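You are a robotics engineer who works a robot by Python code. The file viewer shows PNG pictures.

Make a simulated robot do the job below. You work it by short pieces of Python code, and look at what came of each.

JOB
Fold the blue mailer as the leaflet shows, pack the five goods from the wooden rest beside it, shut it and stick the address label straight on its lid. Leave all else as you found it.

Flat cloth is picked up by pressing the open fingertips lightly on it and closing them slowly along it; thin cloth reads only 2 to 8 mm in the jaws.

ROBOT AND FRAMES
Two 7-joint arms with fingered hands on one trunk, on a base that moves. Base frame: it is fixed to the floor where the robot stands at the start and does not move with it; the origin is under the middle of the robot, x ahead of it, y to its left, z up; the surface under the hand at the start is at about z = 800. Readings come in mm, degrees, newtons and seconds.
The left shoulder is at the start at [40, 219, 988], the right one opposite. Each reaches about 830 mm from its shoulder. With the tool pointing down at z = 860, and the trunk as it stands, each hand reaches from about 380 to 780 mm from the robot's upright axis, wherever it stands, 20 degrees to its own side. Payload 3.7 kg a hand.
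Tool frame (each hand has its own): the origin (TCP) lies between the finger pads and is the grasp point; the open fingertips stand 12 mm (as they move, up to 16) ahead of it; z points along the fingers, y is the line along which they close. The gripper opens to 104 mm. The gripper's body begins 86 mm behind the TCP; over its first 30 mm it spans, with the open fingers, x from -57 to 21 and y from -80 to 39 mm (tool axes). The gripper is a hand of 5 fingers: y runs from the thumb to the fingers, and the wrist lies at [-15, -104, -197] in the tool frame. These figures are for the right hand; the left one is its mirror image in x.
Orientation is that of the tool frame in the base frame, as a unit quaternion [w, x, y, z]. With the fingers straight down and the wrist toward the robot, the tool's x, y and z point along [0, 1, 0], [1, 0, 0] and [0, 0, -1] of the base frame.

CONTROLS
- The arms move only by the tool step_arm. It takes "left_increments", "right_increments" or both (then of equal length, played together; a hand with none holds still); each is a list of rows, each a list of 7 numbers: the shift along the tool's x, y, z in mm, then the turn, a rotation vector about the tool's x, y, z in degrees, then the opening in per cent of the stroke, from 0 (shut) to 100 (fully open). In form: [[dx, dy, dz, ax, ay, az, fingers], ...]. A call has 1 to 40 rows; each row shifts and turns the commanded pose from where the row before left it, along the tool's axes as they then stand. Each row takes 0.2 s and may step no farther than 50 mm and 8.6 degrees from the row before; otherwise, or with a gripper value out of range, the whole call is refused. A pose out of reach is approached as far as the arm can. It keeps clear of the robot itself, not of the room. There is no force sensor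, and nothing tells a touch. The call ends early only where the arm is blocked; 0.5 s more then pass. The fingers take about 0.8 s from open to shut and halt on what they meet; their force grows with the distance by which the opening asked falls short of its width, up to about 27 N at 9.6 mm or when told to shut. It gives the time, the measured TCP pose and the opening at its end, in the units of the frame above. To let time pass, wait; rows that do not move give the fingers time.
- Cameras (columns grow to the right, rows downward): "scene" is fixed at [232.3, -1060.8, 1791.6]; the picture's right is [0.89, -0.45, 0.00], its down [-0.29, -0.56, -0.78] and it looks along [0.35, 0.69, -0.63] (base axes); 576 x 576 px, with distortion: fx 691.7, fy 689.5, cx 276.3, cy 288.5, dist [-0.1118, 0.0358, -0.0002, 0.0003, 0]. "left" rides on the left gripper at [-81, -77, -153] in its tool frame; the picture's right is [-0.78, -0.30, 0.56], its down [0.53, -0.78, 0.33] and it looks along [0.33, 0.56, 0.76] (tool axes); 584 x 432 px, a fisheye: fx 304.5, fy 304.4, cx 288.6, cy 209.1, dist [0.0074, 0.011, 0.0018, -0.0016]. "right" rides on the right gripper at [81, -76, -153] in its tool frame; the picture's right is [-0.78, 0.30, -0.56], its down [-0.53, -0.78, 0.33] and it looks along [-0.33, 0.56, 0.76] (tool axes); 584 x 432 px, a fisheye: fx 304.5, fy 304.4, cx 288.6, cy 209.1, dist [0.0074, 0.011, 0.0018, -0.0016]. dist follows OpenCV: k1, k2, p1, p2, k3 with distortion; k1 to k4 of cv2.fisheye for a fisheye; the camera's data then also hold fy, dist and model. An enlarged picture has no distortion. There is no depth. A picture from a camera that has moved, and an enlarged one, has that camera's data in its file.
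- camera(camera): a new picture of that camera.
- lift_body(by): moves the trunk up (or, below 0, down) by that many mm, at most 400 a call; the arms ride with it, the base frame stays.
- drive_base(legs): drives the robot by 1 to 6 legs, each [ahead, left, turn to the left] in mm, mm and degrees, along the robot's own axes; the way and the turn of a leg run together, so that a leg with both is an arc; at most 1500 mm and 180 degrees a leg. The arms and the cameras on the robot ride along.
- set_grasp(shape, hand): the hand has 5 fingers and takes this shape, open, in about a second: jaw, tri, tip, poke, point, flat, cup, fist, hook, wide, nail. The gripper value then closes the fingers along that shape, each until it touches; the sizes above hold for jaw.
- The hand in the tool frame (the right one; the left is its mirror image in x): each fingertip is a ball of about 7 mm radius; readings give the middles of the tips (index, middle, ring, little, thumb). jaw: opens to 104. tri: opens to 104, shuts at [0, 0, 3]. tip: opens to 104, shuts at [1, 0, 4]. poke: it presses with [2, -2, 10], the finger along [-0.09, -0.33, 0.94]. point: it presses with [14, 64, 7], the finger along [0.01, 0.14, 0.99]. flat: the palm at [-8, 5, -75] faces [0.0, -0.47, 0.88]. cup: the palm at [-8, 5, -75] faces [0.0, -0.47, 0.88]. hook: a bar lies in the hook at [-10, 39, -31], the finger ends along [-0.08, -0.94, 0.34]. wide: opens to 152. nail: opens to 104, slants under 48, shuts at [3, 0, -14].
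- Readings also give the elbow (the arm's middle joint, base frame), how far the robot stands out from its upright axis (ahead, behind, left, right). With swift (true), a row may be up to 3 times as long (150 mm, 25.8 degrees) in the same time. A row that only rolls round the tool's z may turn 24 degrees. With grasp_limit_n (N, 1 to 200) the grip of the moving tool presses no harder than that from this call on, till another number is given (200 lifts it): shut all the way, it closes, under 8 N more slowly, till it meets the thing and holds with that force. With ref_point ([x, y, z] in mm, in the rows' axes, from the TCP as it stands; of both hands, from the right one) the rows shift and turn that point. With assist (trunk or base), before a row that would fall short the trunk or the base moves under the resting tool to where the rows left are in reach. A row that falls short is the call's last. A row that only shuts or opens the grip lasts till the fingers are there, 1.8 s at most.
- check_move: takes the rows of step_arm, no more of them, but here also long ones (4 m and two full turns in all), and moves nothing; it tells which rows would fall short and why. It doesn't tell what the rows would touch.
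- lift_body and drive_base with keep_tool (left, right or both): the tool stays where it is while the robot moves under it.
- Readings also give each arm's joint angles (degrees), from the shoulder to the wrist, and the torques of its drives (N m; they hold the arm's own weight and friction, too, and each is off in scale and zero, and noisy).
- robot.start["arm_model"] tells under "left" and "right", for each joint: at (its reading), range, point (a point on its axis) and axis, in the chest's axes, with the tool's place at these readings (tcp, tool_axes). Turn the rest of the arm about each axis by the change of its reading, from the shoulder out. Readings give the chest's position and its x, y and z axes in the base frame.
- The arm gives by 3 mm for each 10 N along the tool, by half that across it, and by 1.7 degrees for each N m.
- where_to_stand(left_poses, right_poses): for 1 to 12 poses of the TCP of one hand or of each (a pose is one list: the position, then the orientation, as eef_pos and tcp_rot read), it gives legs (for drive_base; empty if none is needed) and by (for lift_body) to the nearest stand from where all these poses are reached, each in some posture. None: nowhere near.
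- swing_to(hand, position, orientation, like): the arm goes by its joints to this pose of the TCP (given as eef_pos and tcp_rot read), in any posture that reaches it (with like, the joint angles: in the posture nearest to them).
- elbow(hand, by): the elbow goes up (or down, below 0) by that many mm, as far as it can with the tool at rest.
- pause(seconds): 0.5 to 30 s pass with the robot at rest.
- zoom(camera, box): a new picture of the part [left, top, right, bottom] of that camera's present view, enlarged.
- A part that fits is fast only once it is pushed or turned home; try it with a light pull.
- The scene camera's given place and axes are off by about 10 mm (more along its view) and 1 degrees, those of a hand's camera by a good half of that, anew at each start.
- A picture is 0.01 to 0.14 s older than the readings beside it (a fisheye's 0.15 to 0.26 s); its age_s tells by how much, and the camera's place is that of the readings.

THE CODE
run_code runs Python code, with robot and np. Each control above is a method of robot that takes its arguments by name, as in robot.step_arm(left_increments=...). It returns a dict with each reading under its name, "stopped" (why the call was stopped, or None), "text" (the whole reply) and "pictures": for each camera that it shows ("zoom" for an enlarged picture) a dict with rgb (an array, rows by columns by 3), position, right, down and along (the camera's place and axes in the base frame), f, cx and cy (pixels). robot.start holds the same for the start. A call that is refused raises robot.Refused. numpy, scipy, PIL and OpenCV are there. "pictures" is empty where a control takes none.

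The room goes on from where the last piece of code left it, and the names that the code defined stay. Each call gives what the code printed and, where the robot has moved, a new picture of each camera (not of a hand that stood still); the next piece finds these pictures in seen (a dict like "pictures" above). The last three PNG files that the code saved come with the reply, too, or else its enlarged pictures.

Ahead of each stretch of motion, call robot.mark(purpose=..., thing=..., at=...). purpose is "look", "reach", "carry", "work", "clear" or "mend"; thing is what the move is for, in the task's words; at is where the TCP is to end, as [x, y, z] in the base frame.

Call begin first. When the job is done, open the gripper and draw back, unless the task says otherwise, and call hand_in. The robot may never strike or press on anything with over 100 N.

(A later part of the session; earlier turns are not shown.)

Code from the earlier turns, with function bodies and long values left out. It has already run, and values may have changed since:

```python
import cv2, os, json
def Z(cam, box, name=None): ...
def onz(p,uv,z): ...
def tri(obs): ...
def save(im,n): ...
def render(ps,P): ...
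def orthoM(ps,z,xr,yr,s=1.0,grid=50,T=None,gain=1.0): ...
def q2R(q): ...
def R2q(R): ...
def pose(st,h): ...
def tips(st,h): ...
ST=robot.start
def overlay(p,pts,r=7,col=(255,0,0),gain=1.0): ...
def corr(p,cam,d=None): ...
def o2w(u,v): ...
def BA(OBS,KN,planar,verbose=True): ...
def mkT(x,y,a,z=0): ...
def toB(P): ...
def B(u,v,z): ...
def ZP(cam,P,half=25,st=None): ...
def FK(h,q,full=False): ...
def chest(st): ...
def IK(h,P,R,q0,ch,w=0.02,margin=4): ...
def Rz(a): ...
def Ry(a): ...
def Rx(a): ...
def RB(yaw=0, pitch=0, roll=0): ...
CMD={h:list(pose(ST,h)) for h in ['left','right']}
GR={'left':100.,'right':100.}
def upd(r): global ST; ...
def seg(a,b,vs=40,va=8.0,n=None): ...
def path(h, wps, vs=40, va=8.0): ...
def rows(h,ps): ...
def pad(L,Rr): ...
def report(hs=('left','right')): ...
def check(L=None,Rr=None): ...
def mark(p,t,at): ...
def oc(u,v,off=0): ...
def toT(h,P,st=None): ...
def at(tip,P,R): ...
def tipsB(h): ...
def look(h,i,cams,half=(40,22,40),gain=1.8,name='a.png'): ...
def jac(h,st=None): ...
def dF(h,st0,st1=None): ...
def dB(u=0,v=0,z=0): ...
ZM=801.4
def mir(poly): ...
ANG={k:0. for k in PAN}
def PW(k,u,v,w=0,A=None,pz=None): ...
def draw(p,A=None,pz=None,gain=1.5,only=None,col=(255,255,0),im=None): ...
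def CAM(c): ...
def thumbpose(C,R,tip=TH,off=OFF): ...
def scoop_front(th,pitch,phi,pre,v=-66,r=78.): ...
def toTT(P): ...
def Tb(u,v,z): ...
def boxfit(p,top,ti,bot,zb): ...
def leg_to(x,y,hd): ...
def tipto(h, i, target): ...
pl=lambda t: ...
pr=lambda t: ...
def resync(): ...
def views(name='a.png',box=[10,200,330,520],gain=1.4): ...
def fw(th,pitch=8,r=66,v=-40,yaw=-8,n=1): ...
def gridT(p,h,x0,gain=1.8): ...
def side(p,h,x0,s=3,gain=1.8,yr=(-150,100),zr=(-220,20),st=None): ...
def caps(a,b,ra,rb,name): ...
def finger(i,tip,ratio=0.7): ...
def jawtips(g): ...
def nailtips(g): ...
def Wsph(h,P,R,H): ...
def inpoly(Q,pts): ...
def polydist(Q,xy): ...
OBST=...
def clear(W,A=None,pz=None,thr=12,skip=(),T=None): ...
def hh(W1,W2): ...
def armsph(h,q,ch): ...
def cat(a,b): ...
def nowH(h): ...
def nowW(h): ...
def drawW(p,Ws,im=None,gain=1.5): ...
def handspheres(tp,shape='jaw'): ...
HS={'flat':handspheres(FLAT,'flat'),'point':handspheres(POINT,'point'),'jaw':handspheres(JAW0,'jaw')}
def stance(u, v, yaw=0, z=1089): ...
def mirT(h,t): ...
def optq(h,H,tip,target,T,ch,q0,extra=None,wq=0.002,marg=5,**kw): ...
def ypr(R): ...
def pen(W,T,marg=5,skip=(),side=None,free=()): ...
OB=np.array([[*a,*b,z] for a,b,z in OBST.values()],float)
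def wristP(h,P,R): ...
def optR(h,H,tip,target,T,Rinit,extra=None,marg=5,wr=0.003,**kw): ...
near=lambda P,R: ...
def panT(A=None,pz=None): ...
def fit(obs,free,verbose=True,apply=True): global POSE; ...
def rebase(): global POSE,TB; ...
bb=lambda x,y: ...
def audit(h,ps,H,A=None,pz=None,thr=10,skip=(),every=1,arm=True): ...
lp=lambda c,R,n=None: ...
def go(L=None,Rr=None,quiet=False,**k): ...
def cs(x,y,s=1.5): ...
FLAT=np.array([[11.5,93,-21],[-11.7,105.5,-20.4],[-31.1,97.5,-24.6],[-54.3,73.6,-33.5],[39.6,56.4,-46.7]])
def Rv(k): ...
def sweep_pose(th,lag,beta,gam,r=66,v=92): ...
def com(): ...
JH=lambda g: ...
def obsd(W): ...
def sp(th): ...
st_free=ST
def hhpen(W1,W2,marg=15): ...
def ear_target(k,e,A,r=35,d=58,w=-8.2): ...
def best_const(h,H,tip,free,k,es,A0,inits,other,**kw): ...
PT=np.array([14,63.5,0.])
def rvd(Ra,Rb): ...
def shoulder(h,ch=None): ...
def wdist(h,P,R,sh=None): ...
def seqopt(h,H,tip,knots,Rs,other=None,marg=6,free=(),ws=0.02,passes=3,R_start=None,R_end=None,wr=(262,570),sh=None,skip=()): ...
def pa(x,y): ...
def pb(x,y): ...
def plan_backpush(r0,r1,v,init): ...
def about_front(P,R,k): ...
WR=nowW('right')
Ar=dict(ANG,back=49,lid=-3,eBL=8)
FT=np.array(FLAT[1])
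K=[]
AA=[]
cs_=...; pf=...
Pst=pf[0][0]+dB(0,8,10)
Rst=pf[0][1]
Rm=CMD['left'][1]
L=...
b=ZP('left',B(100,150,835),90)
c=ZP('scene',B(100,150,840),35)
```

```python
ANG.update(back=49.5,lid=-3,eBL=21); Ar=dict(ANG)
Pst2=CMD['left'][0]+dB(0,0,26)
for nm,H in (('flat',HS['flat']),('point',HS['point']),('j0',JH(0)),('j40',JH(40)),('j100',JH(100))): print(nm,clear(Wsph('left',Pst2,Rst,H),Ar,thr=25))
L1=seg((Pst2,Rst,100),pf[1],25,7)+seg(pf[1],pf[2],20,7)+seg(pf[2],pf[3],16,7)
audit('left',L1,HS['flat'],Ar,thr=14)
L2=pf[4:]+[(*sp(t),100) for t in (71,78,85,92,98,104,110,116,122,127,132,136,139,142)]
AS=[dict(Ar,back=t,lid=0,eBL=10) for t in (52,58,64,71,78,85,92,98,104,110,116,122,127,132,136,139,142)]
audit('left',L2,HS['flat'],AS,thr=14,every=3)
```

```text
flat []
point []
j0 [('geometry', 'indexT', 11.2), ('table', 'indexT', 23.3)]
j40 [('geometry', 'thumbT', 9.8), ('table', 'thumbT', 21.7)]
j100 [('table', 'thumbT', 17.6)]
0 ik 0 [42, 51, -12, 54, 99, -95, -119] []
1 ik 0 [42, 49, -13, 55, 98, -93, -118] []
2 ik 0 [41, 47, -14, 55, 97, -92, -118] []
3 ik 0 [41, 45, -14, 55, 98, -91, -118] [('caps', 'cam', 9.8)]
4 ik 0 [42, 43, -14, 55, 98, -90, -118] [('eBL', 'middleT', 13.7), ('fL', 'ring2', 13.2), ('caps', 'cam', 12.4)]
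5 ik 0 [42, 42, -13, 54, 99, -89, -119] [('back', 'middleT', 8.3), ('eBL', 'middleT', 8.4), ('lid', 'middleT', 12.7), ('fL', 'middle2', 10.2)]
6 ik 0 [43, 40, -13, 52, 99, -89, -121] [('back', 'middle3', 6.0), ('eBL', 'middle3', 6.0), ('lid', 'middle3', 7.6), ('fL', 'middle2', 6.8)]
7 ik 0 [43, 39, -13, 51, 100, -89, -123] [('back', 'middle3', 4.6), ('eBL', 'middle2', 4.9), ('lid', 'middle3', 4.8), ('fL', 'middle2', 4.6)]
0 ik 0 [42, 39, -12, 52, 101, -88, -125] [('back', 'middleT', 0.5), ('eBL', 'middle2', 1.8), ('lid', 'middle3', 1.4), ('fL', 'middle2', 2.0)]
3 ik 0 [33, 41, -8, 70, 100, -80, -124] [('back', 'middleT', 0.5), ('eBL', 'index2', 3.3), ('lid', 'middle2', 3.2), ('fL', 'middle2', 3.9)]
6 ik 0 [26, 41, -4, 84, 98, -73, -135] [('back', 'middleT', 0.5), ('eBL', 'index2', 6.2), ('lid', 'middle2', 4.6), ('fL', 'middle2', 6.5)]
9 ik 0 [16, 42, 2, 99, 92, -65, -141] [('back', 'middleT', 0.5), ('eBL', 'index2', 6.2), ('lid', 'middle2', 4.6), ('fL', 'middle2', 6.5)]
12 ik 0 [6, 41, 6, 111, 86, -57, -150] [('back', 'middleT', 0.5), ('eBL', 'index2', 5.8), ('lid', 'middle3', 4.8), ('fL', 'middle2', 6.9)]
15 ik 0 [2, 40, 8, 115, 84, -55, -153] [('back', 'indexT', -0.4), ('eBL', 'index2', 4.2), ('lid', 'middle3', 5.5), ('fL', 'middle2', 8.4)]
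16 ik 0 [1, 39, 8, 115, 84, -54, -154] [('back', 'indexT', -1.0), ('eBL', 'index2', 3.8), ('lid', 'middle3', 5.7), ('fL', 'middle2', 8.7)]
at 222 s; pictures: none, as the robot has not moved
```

```python
b=CAM('left'); c=ZP('scene',Tb(-90,490,830),35)
save(np.hstack([cv2.resize(c['rgb'],(576,576)),np.vstack([b['rgb'],np.zeros((144,584,3),np.uint8)])]),'a.png')
W=cat(nowW('right'),armsph('right',np.array(ST['right_joint angles']),chest(ST)))
out=[]
for th in (110,120,130,136,142,146):
    last=None
    for l in range(0,-90,-2):
        cc=clear(W,dict(ANG,back=th,lid=l,eBL=0),thr=0,skip=('front','floor','eFL','eFR'))
        if not cc: break
        last=cc
    out.append((th,l,last[0][:2] if last else None))
print(out)
for p in L1[2:6]:
    Wl=Wsph('left',p[0],p[1],HS['flat']); i=np.where(Wl[2]=='cam')[0][0]; print(np.round(toTT(Wl[0][i])),Wl[1][i])
```

```text
[(110, 0, None), (120, 0, None), (130, 0, None), (136, -8, ('lid', 'palm')), (142, -20, ('lid', 'palm')), (146, -26, ('lid', 'palm'))]
[-56. 452. 892.] 22.0
[-52. 436. 886.] 22.0
[-48. 420. 879.] 22.0
[-44. 412. 871.] 22.0
at 222 s; pictures: a.png
```

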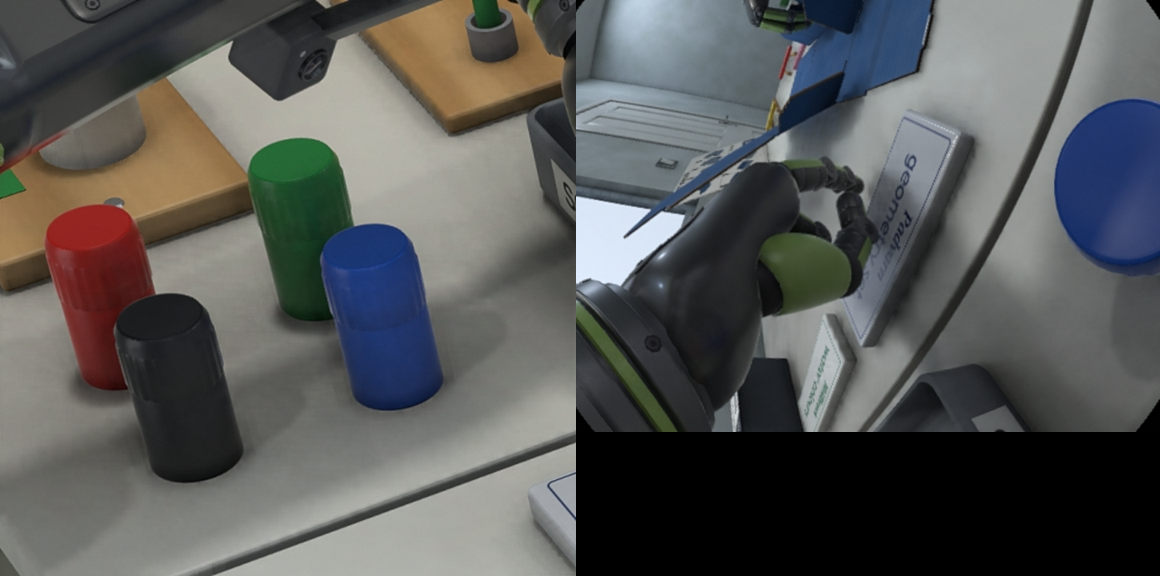

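```python
X,e=tri([(c,(367,246)),(b,(1130-576,175))]); print(toTT(X),e, toTT(onz(c,(392,380),800.4)))
for p in L1[:7]:
    Wl=Wsph('left',p[0],p[1],HS['flat']); d=toTT(X); C=np.array([toTT(x) for x in Wl[0]]); h=np.maximum(0,np.hypot(C[:,0]-d[0],C[:,1]-d[1])-14); print(round((np.hypot(h,np.maximum(0,C[:,2]-d[2]))-Wl[1]).min(),1),end=' ')
```

```text
[-69.8 466.4 851.3] [0.7853927138619137, 0.7853927138619007] [-70.6 468.  800.4]
43.7 31.0 19.1 18.1 24.0 28.5 35.5
at 222 s; pictures: none, as the robot has not moved
```

```python
mark('mend','back wall of the mailer',pf[3][0])
go(path('left',[(Pst2,None,None,2)]),quiet=True)
upd(robot.set_grasp(shape='flat',hand='left')); GR['left']=100
t=tips(ST,'left'); P_,R_=pose(ST,'left'); print(np.round((t-P_)@R_,0))
L=L1+pf[4:]+[(*sp(t),100) for t in (71,78,85,92,98,104)]
mark('mend','back wall of the mailer',L[-1][0])
go(L)
print(toTT(ST['left_elbow']),tipsB('left'))
ANG.update(back=106,eBL=20,lid=-2)
a,b,c=views(box=[10,180,340,510])
```

```text
[[-11.  93. -21.]
 [ 10.  98. -11.]
 [ 32.  88. -15.]
 [ 57.  67. -28.]
 [-42.  55. -46.]]
left B [164.1 141.4 875.1] err [2.2 0.2 2. ] rot [-0.  -0.4  0.3] gap 0.0 q [19, 42, 0, 95, 94, -67, -138]
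[-331.9  432.1  879.6] [[ 82.3  99.6 851.5]
 [ 80.8  79.7 868.6]
 [ 78.7  81.2 891.4]
 [ 89.   95.6 920.6]
 [ 88.  151.1 840.7]]
at 228 s; pictures: scene, left, a.png
```

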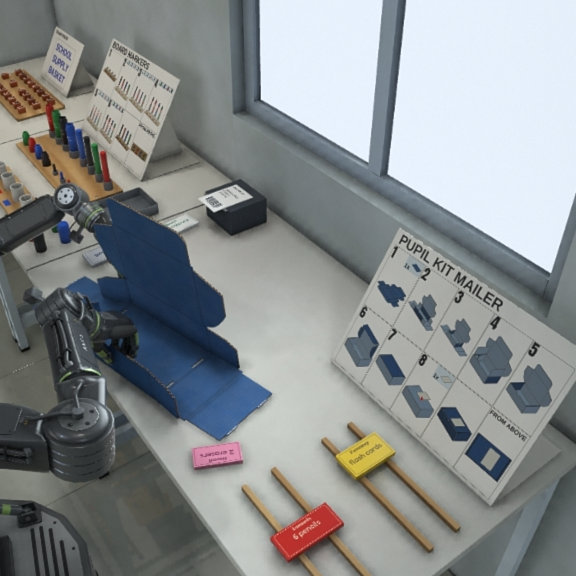

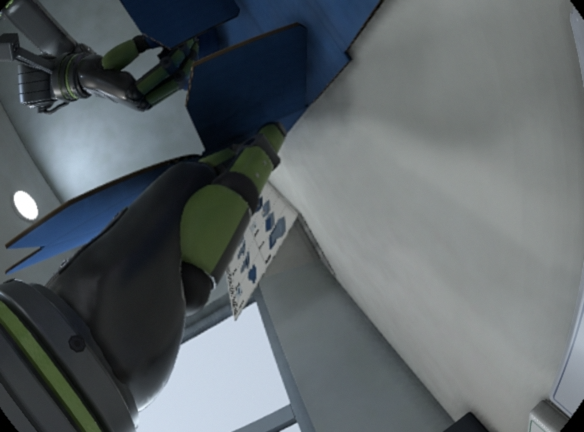

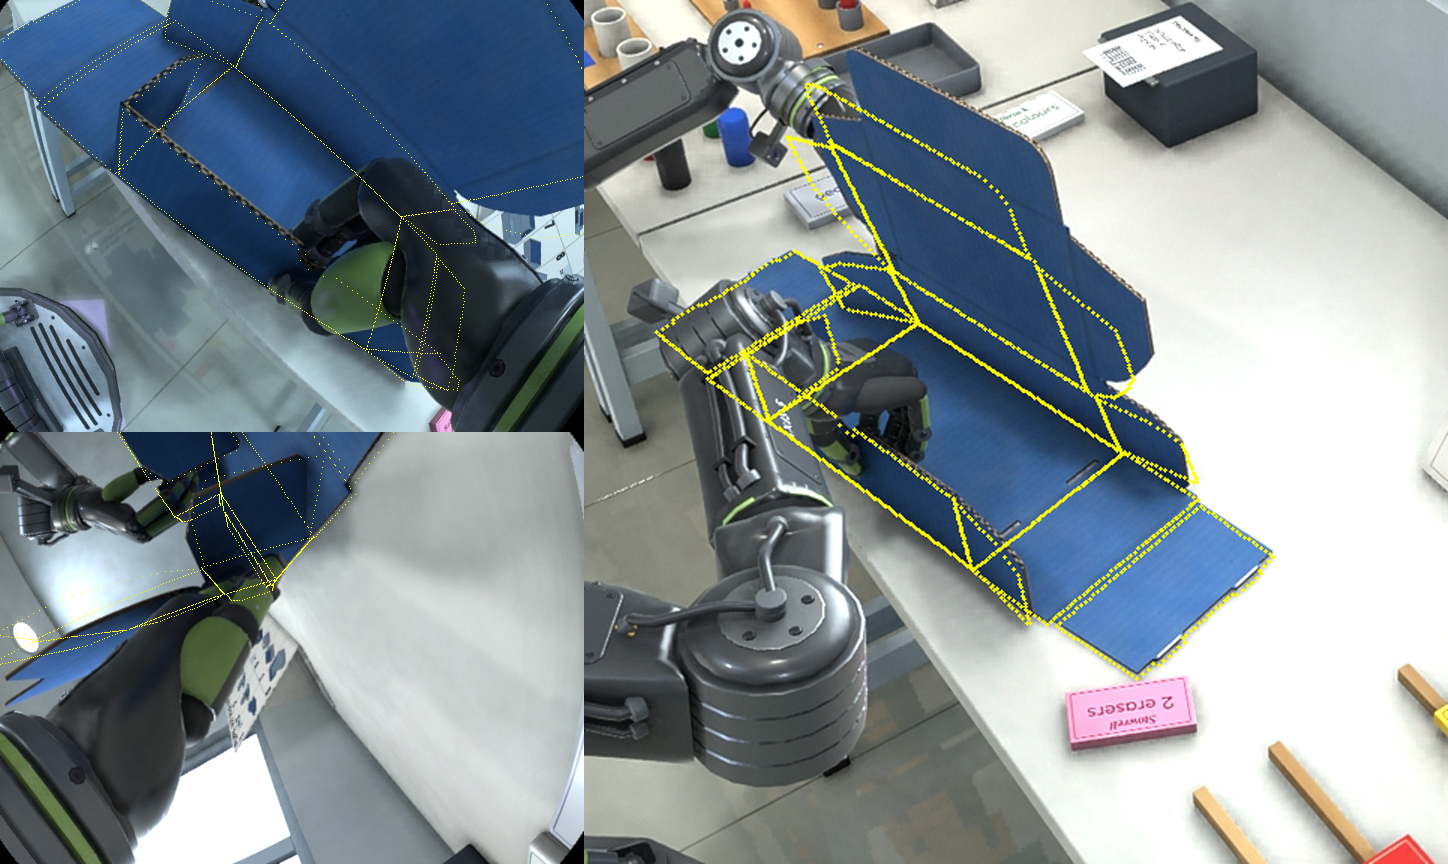

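```python
st1=ST
L=[(*sp(t),100) for t in (109,114,119,124,128)]
mark('mend','back wall of the mailer',L[-1][0])
go(L)
print(dF('left',st1),toTT(ST['left_elbow']),tipsB('left'),tipsB('right'))
ANG.update(back=124,eBL=20,lid=-2)
a,b,c=views(box=[0,200,300,500])
```

```text
left B [131.7 142.1 905.3] err [4.4 0.8 8.4] rot [-1.  -0.3  0.8] gap 96.0 q [7, 42, 6, 111, 87, -56, -149]
[ -4.5  -1.  -10.4] [-378.6  439.9  860.9] [[ 62.2  96.9 853.4]
 [ 57.6  80.6 868.4]
 [ 47.9  80.7 890.5]
 [ 45.6  95.7 920.9]
 [ 73.4 150.4 845.3]] [[-72.8   2.3 841.1]
 [-72.  -16.5 840.9]
 [-71.8 -32.7 843.9]
 [-67.8 -47.8 855.1]
 [-84.   -5.8 842.5]]
at 230 s; pictures: scene, right, left, a.png
```

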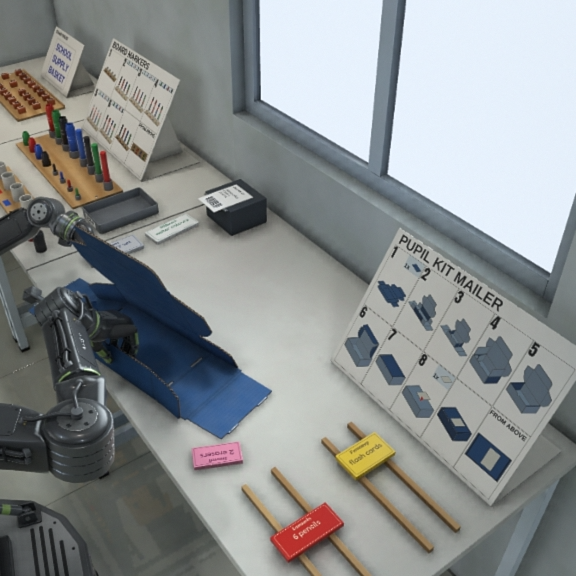

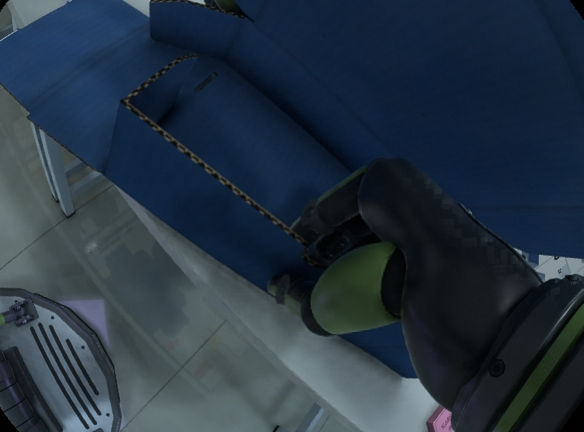

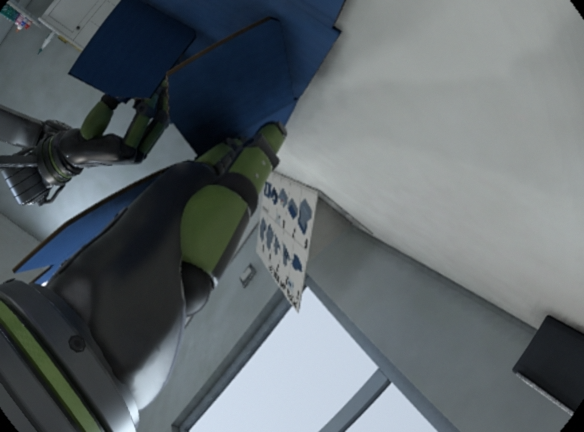

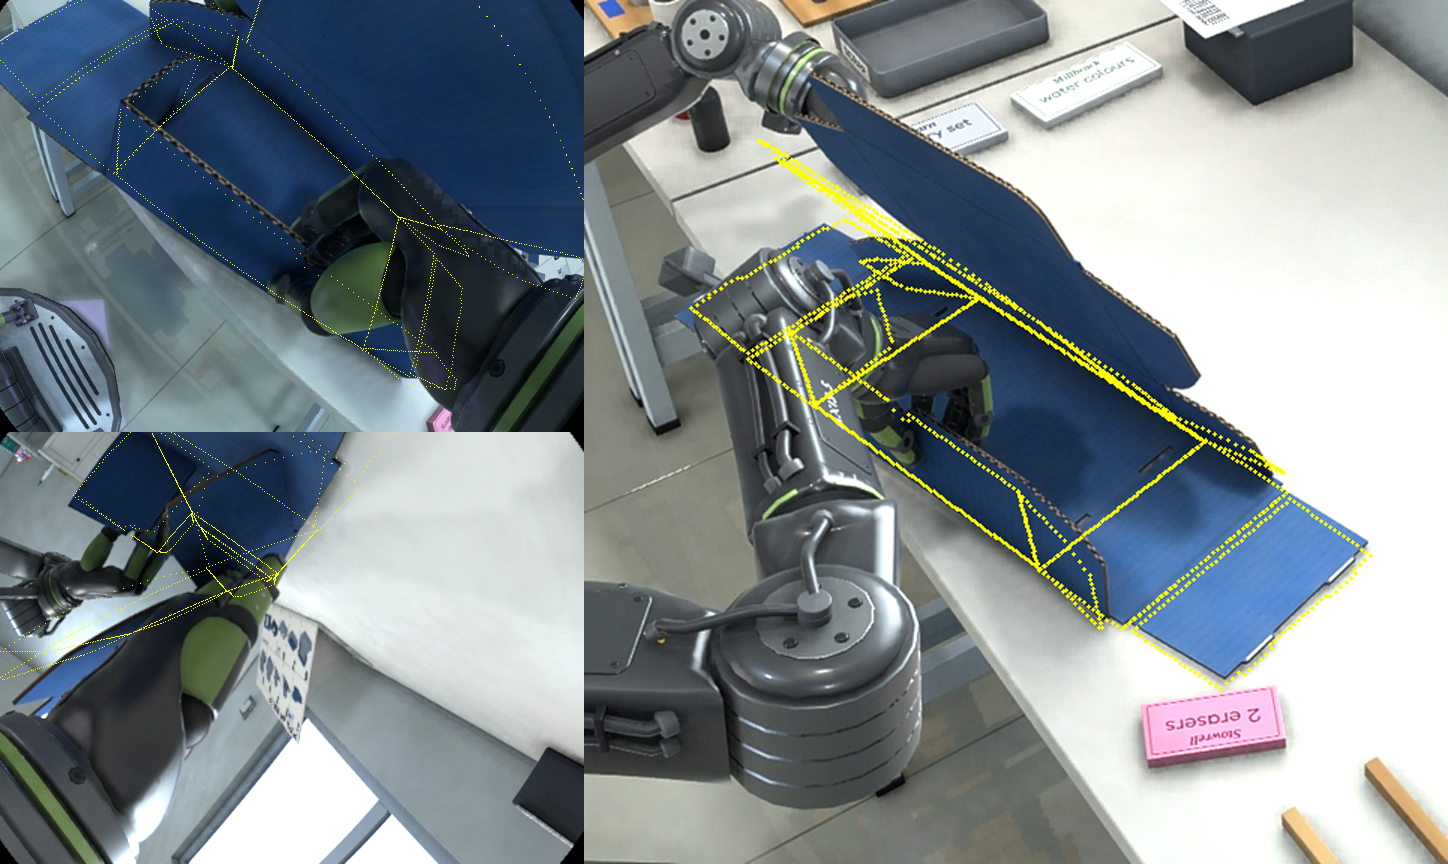

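```python
b=corr(Z('left',[130,0,350,220]),'left'); a=corr(Z('right',[110,0,270,160]),'right')
save(np.hstack([cv2.resize(np.clip(x['rgb']*2.2,0,255).astype(np.uint8),(864,864),interpolation=cv2.INTER_CUBIC) for x in (a,b)]),'a.png'); print(a['rgb'].shape,b['rgb'].shape)
```

```text
(584, 584, 3) (584, 584, 3)
at 230 s; pictures: a.png
```

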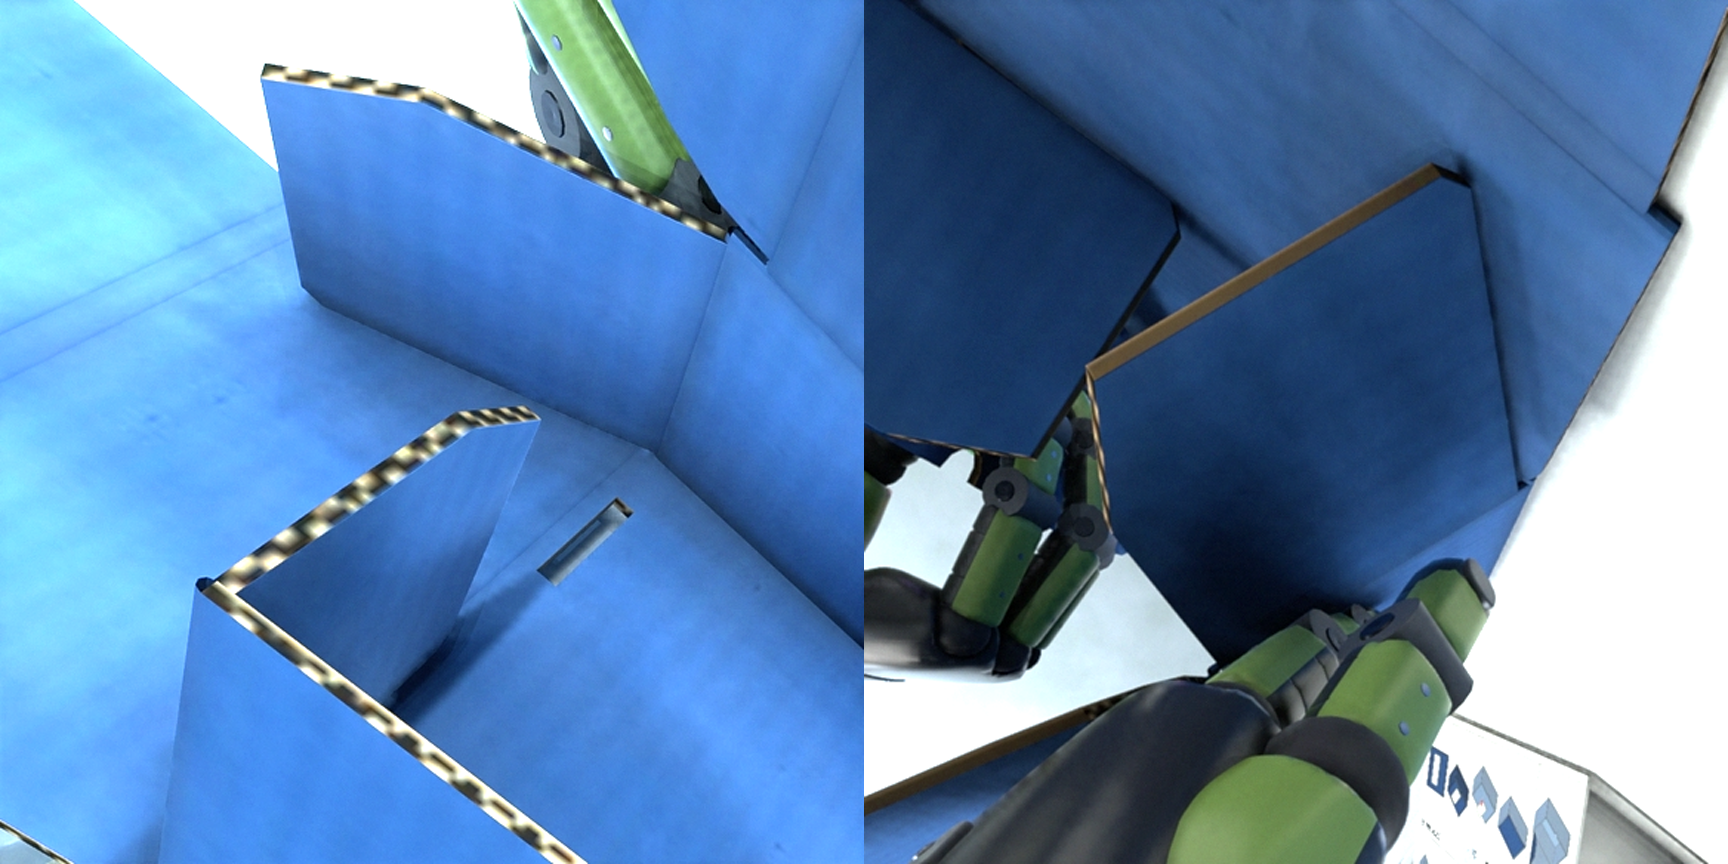

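```python
c=corr(Z('scene',[0,200,300,500]),'scene')
obs=[(a,pa(264,73),'eBL',(140,196)),(a,pa(425,93),'eBL',(152.3,171)),(a,pa(303,287),'eBL',(86,196)),(a,pa(652,452),'floor',(79.5,121)),(a,pa(733,232),'back',(158,121)),(a,pa(203,582),'front',(-158,121)),(a,pa(535,412),'eFL',(-140,196)),(a,pa(457,417),'eFL',(-152.3,171)),
(b,pb(1090,374),'eBL',(140,196)),(b,pb(1437,169),'eBL',(86,196)),(b,pb(1470,183),'eBL',(82,192)),(b,pb(1530,484),'floor',(79.5,123)),(b,pb(1680,226),'oL',(80.5,202.5)),(b,pb(1036,456),'eFL',(-140,196)),(b,pb(1179,235),'eFL',(-86,196)),
(c,cs(1367,541),'iR',(73.6,-285.5)),(c,cs(1226,678),'iR',(-73.6,-285.5))]
A_,pz_=fit(obs,['back','eBL','front','eFL','oL','oR','u','v','yaw','z','pitch','roll'],apply=False)
```

```text
{'back': 112.9, 'eBL': 22.8, 'front': 92.1, 'eFL': 88.2, 'oL': -8.6, 'oR': 2.0, 'u': -5.1, 'v': 2.9, 'yaw': 2.0, 'z': 6.7, 'pitch': -0.4, 'roll': 1.4} res [0.7 0.2 1.2 2.7 1.6 0.7 0.6 1.7 1.5 1.6 1.4 0.8 0.  1.5 1.9 0.9 1. ]
at 230 s; pictures: 533_zoom.png
```

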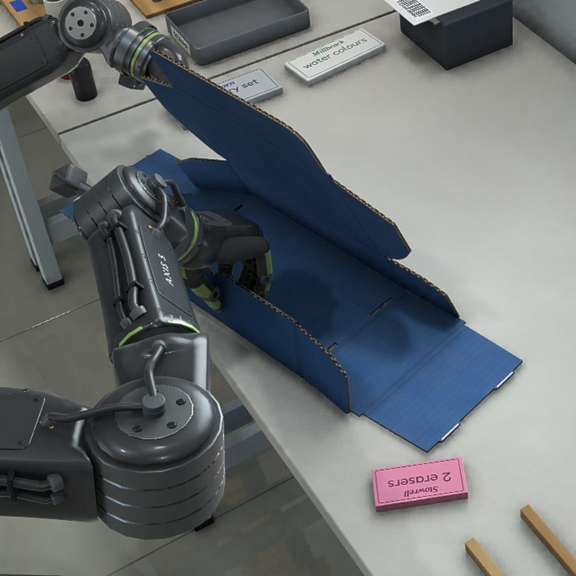

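```python
L=[(*sp(t),100) for t in (131,134,137,140)]
Rr=path('right',[(CMD['right'][0]+[0,0,2],None,None,4)])
mark('mend','back wall of the mailer',L[-1][0])
go(L,Rr)
print(dF('left',st1),dF('right',st_free),tipsB('left'),tipsB('right'))
b=corr(Z('left',[130,0,350,220]),'left'); a=corr(Z('right',[110,0,270,160]),'right')
save(np.hstack([cv2.resize(np.clip(x['rgb']*2.2,0,255).astype(np.uint8),(864,864),interpolation=cv2.INTER_CUBIC) for x in (a,b)]),'a.png')
```

```text
left B [113. 141. 900.] err [ 0.4 -0.3  5. ] rot [-0.6 -0.6  0.3] gap 96.0 q [2, 40, 8, 115, 84, -53, -153]
right B [-80.4  -5.2 838.8] err [-2.8 -1.4  3.6] rot [-0.1  0.2  0.2] gap 0.0 q [83, 23, -93, 115, 50, -69, 64]
[ 2.6 -2.2 -4.9] [ 7.4  5.7 -5.9] [[ 43.8 101.4 836.6]
 [ 35.1  80.3 855.1]
 [ 30.2  79.8 878.7]
 [ 25.6  95.2 907.6]
 [ 59.4 149.3 835.8]] [[-78.9   1.7 836. ]
 [-77.  -16.6 835.6]
 [-76.8 -32.8 838.6]
 [-72.6 -47.9 849.8]
 [-90.2  -5.6 837.7]]
at 231 s; pictures: scene, right, left, a.png
```

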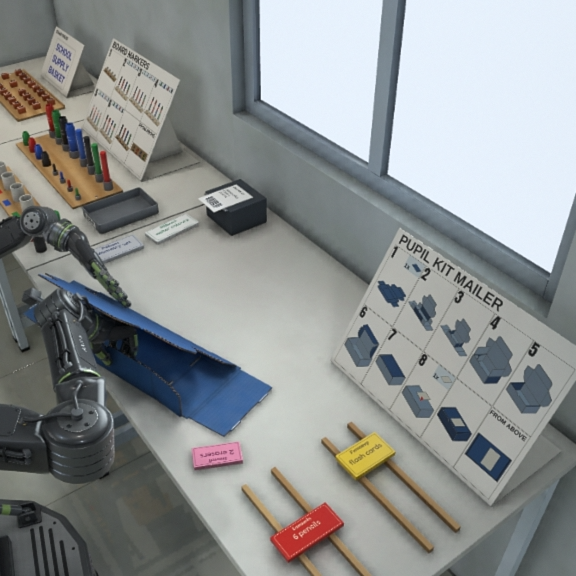

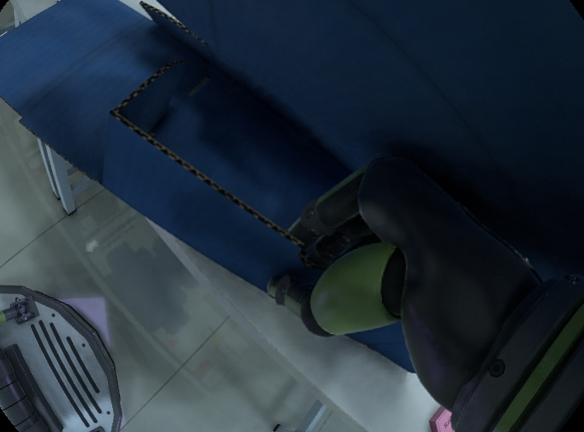

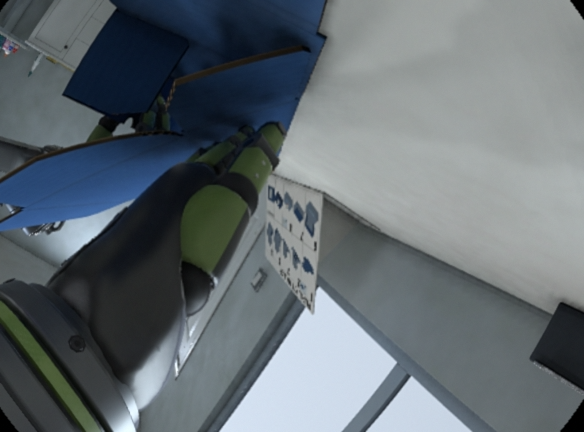

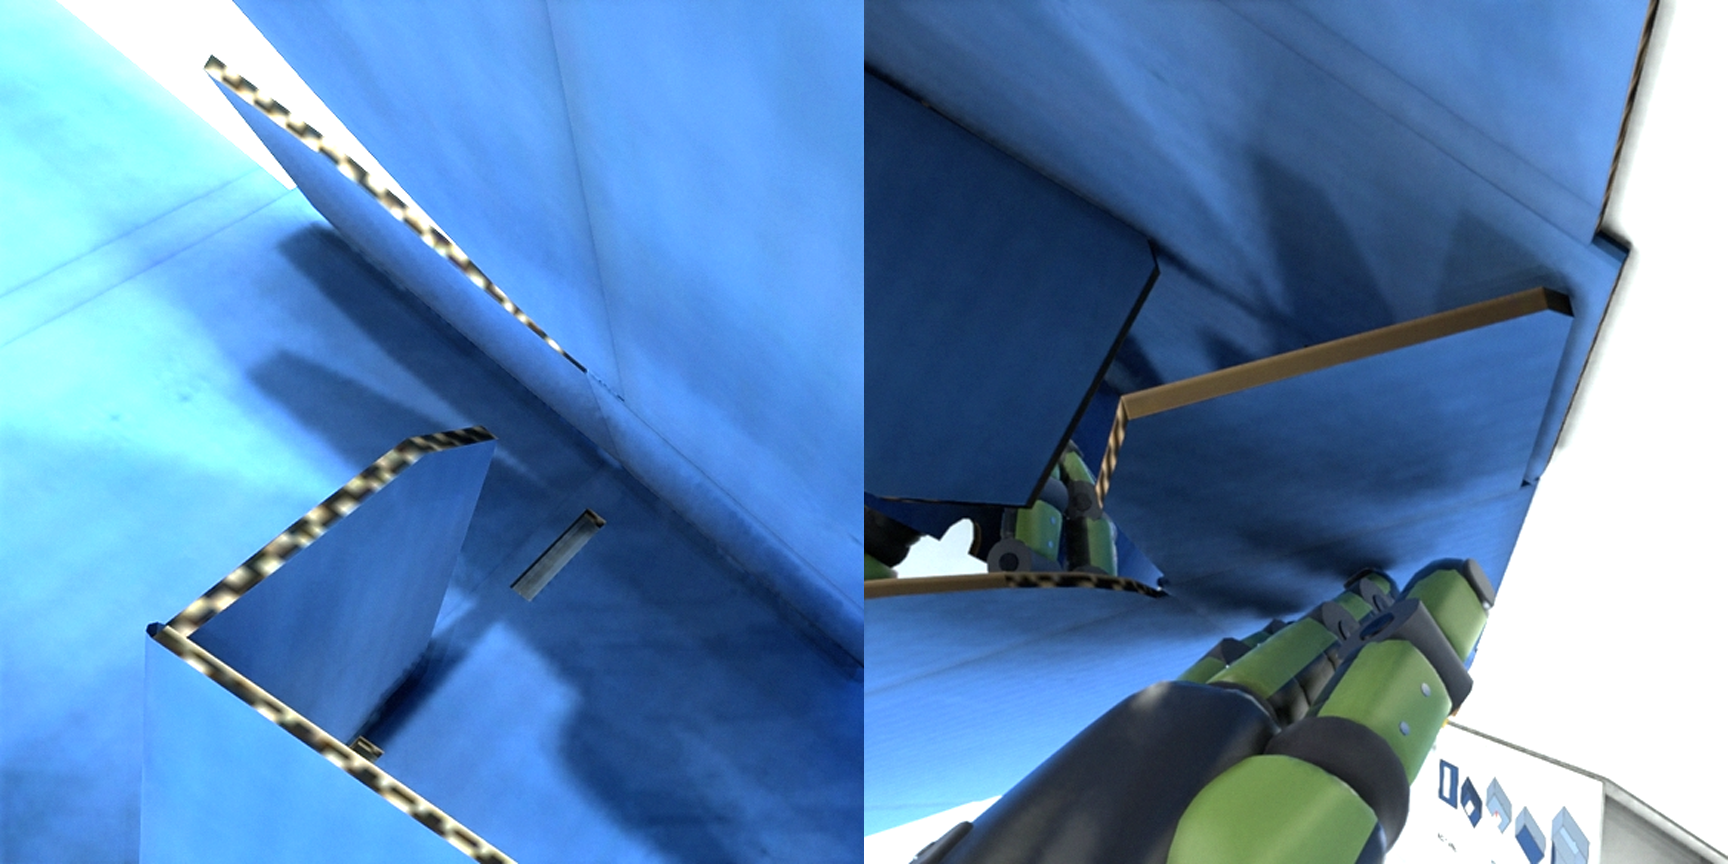

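```python
c=corr(Z('scene',[0,200,300,500]),'scene')
obs=[(a,pa(208,62),'eBL',(140,196)),(a,pa(153,629),'front',(-158,121)),(a,pa(491,432),'eFL',(-140,196)),(a,pa(407,444),'eFL',(-152.3,171)),(a,pa(623,398),'lid',(158,113)),(a,pa(298,187),'oL',(80.5,202.5)),
(b,pb(1125,404),'eBL',(140,196)),(b,pb(1545,298),'eBL',(86,196)),(b,pb(1572,308),'eBL',(82,192)),(b,pb(1537,482),'floor',(79.5,123)),(b,pb(1629,249),'oL',(80.5,202.5)),(b,pb(1032,503),'eFL',(-140,196)),(b,pb(1158,268),'eFL',(-86,196)),(b,pb(1165,585),'back',(158,121))]
ANG.update(back=135,eBL=2)
A_,pz_=fit(obs,['back','eBL','front','eFL','u','v','yaw'],apply=True)
ANG['lid']=-8
save(cv2.resize(draw(c,gain=1.5),(1000,1000),interpolation=cv2.INTER_CUBIC),'a.png')
```

```text
{'back': 132.4, 'eBL': 0.2, 'front': 91.7, 'eFL': 87.8, 'u': -8.7, 'v': 4.4, 'yaw': 4.2} res [1.3 2.  1.4 1.3 1.3 0.5 1.  2.  1.9 1.1 0.4 0.2 1.9 0.4]
at 231 s; pictures: a.png
```

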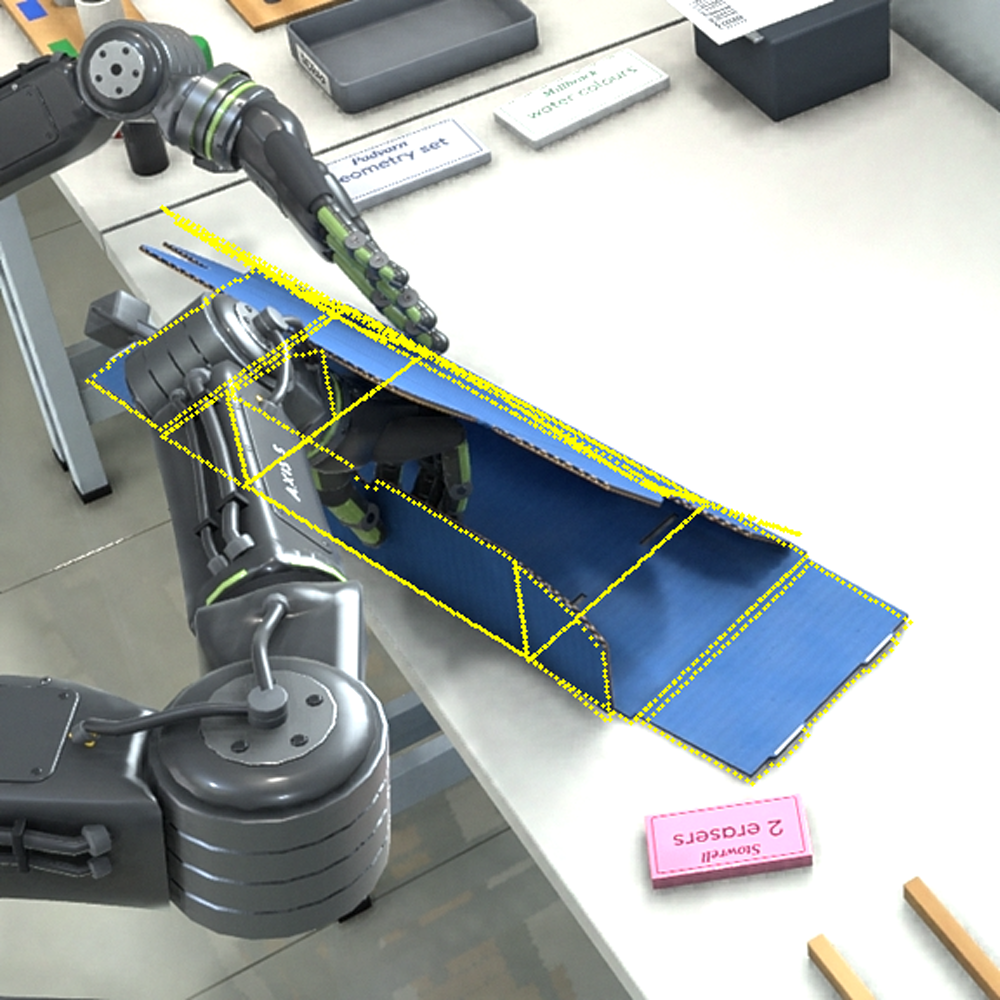

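```python
rebase(); ANG['lid']=-2
print(toTT(B(0,0,800)))
def about_back(P,k):
    Q=Rv(k); o=B(79.5,0,ZM); return o+Q@(P-o)
ft=mirT('left',FLAT[1]); Pc,Rc=CMD['left']; tipc=Pc+Rc@ft
L=[]
for k in (4,8,11,14):
    R=Rv(k*0.6)@Rc; L.append((about_back(tipc,k)-R@ft,R,100))
Rr=path('right',[(CMD['right'][0]+[0,0,-3],None,None,1)])
print(toB(tipc),toB(about_back(tipc,14)))
mark('mend','back wall of the mailer',L[-1][0])
go(L,Rr)
print(dF('left',st1),dF('right',st_free),tipsB('left'),tipsB('right'))
ANG.update(back=145,lid=-15)
b=corr(Z('left',[130,0,350,220]),'left'); a=corr(Z('right',[110,0,270,160]),'right')
save(np.hstack([cv2.resize(draw(x,gain=2.2),(864,864),interpolation=cv2.INTER_CUBIC) for x in (a,b)]),'a.png')
```

```text
[-99.5   6.5 800. ]
[ 48.   74.2 851. ] [ 36.9  74.2 841.9]
left B [116.2 127.9 905.3] err [3.5 0.5 7.7] rot [-0.  -1.3  0.2] gap 96.0 q [-3, 39, 9, 120, 80, -49, -159]
right B [-72.1  -4.3 838.4] err [-2.8 -1.1  6.2] rot [-0.4 -0.1  0.1] gap 0.0 q [83, 23, -93, 115, 50, -69, 64]
[-2.4 -3.1 -6.7] [  9.7   6.3 -11.3] [[ 58.3  91.  835.5]
 [ 45.9  73.7 849.2]
 [ 35.8  73.1 869.9]
 [ 25.6  88.7 898. ]
 [ 74.2 140.9 833.7]] [[-70.    2.5 835.6]
 [-69.6 -15.9 835.3]
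 [-70.6 -32.1 838.3]
 [-67.7 -47.4 849.6]
 [-81.9  -3.9 837.3]]
at 232 s; pictures: scene, left, a.png
```

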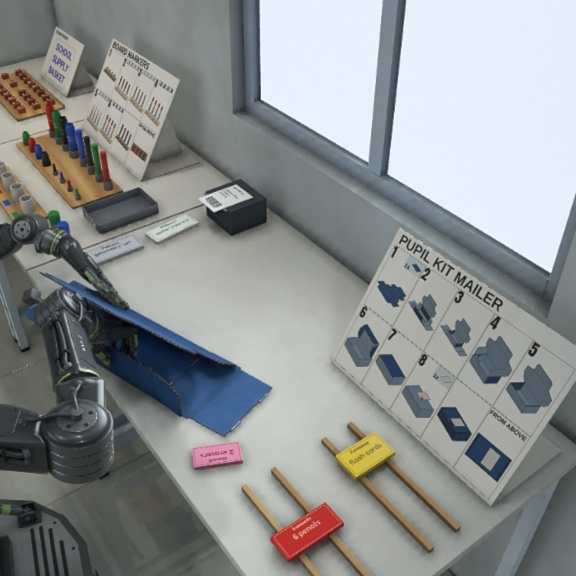

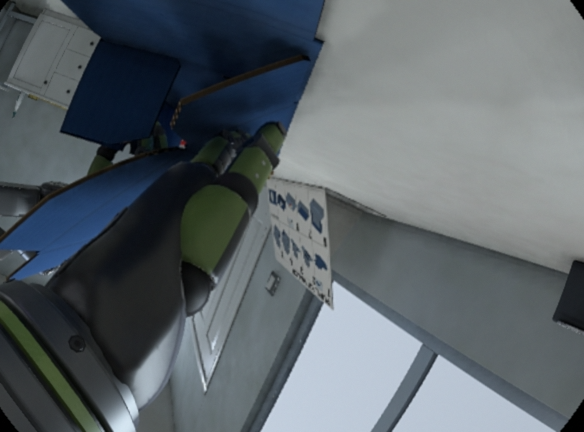

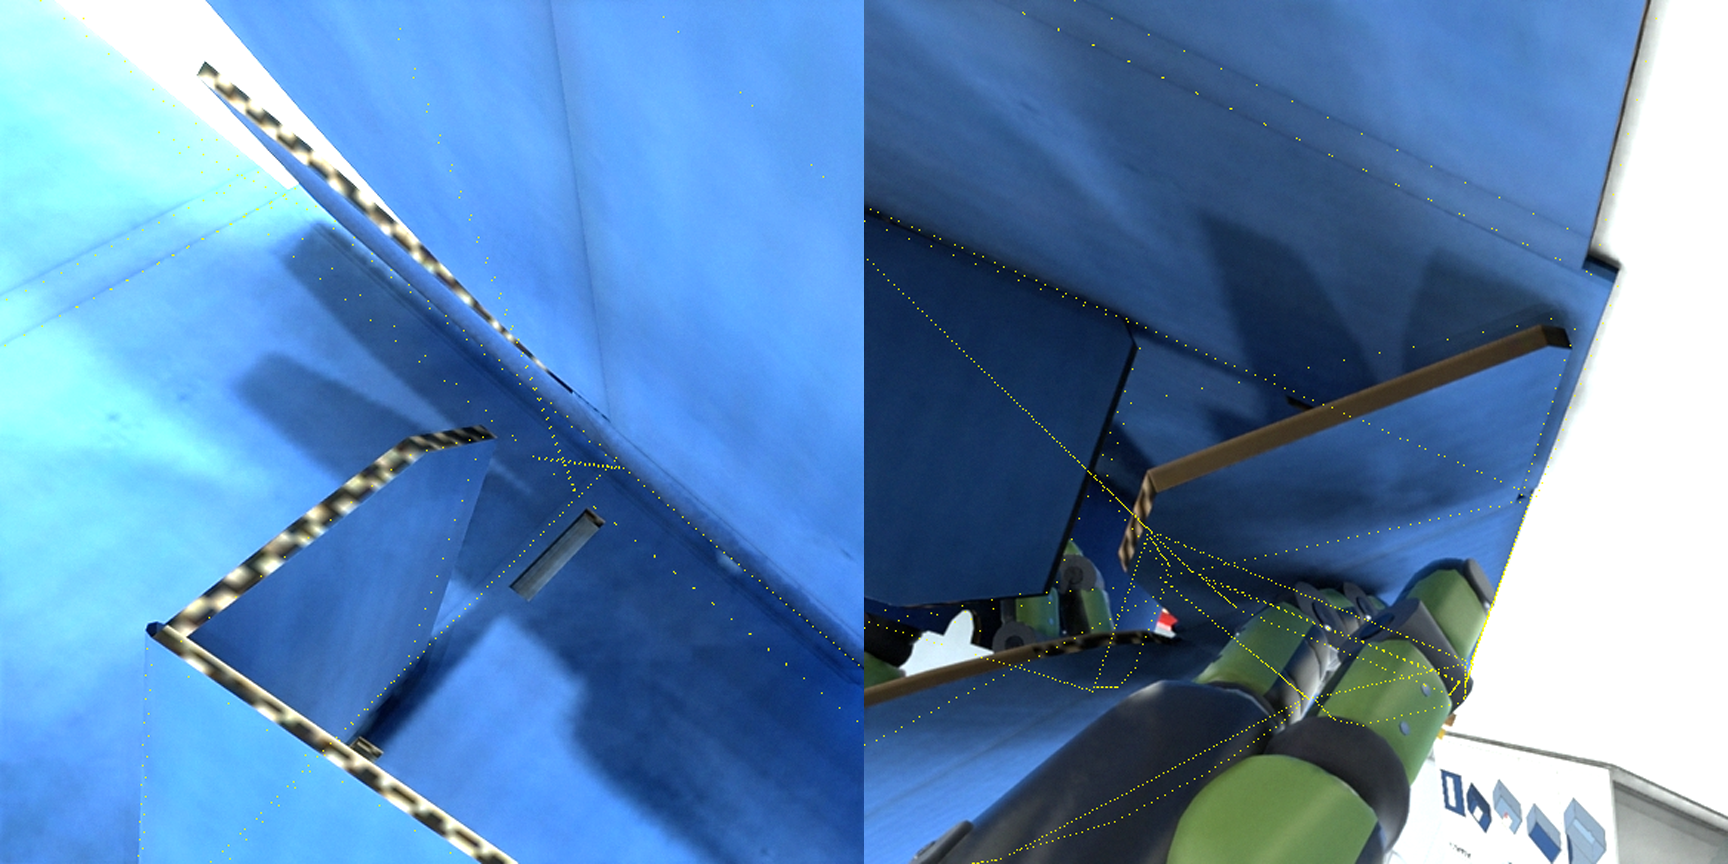

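```python
Pa,Ra=pose(ST,'right')
P1,R1=about_front(Pa,CMD['right'][1],-17)
print(toB(Pa),toB(P1),ypr(R1))
Rr=path('right',[(P1+dB(0.5,0,-6.5),R1,None,4)])
mark('mend','front wall of the mailer',Rr[-1][0])
go(None,Rr); report(['left'])
print(dF('left',st1),tipsB('left'),tipsB('right'))
ANG.update(back=141,lid=-5,front=75)
b=corr(Z('left',[130,0,350,220]),'left'); a=corr(Z('right',[110,0,270,160]),'right')
save(np.hstack([cv2.resize(draw(x,gain=2.2),(864,864),interpolation=cv2.INTER_CUBIC) for x in (a,b)]),'a.png')
```

```text
[-72.1  -4.3 838.4] [-83.2  -4.3 839. ] [2, 16, 1]
right B [-83.7  -4.  838.4] err [-0.9  0.3  5.9] rot [ 0.  -0.3  0.4] gap 0.0 q [75, 30, -96, 128, 21, -66, 75]
left B [116.8 128.1 906. ] err [4.  0.6 8.4] rot [-0.5 -1.3  0.6] gap 0.2 q [-3, 39, 9, 120, 80, -49, -159]
[-3.2 -0.9 -7.7] [[ 56.7  91.1 835.4]
 [ 43.5  73.2 847.5]
 [ 38.5  72.1 872.4]
 [ 26.4  88.2 899.1]
 [ 74.6 140.2 834.3]] [[-80.    2.3 835.7]
 [-80.3 -15.6 836.1]
 [-80.8 -32.1 838.5]
 [-83.4 -46.9 850.2]
 [-92.2  -4.6 834.1]]
at 234 s; pictures: scene, right, left, a.png
```

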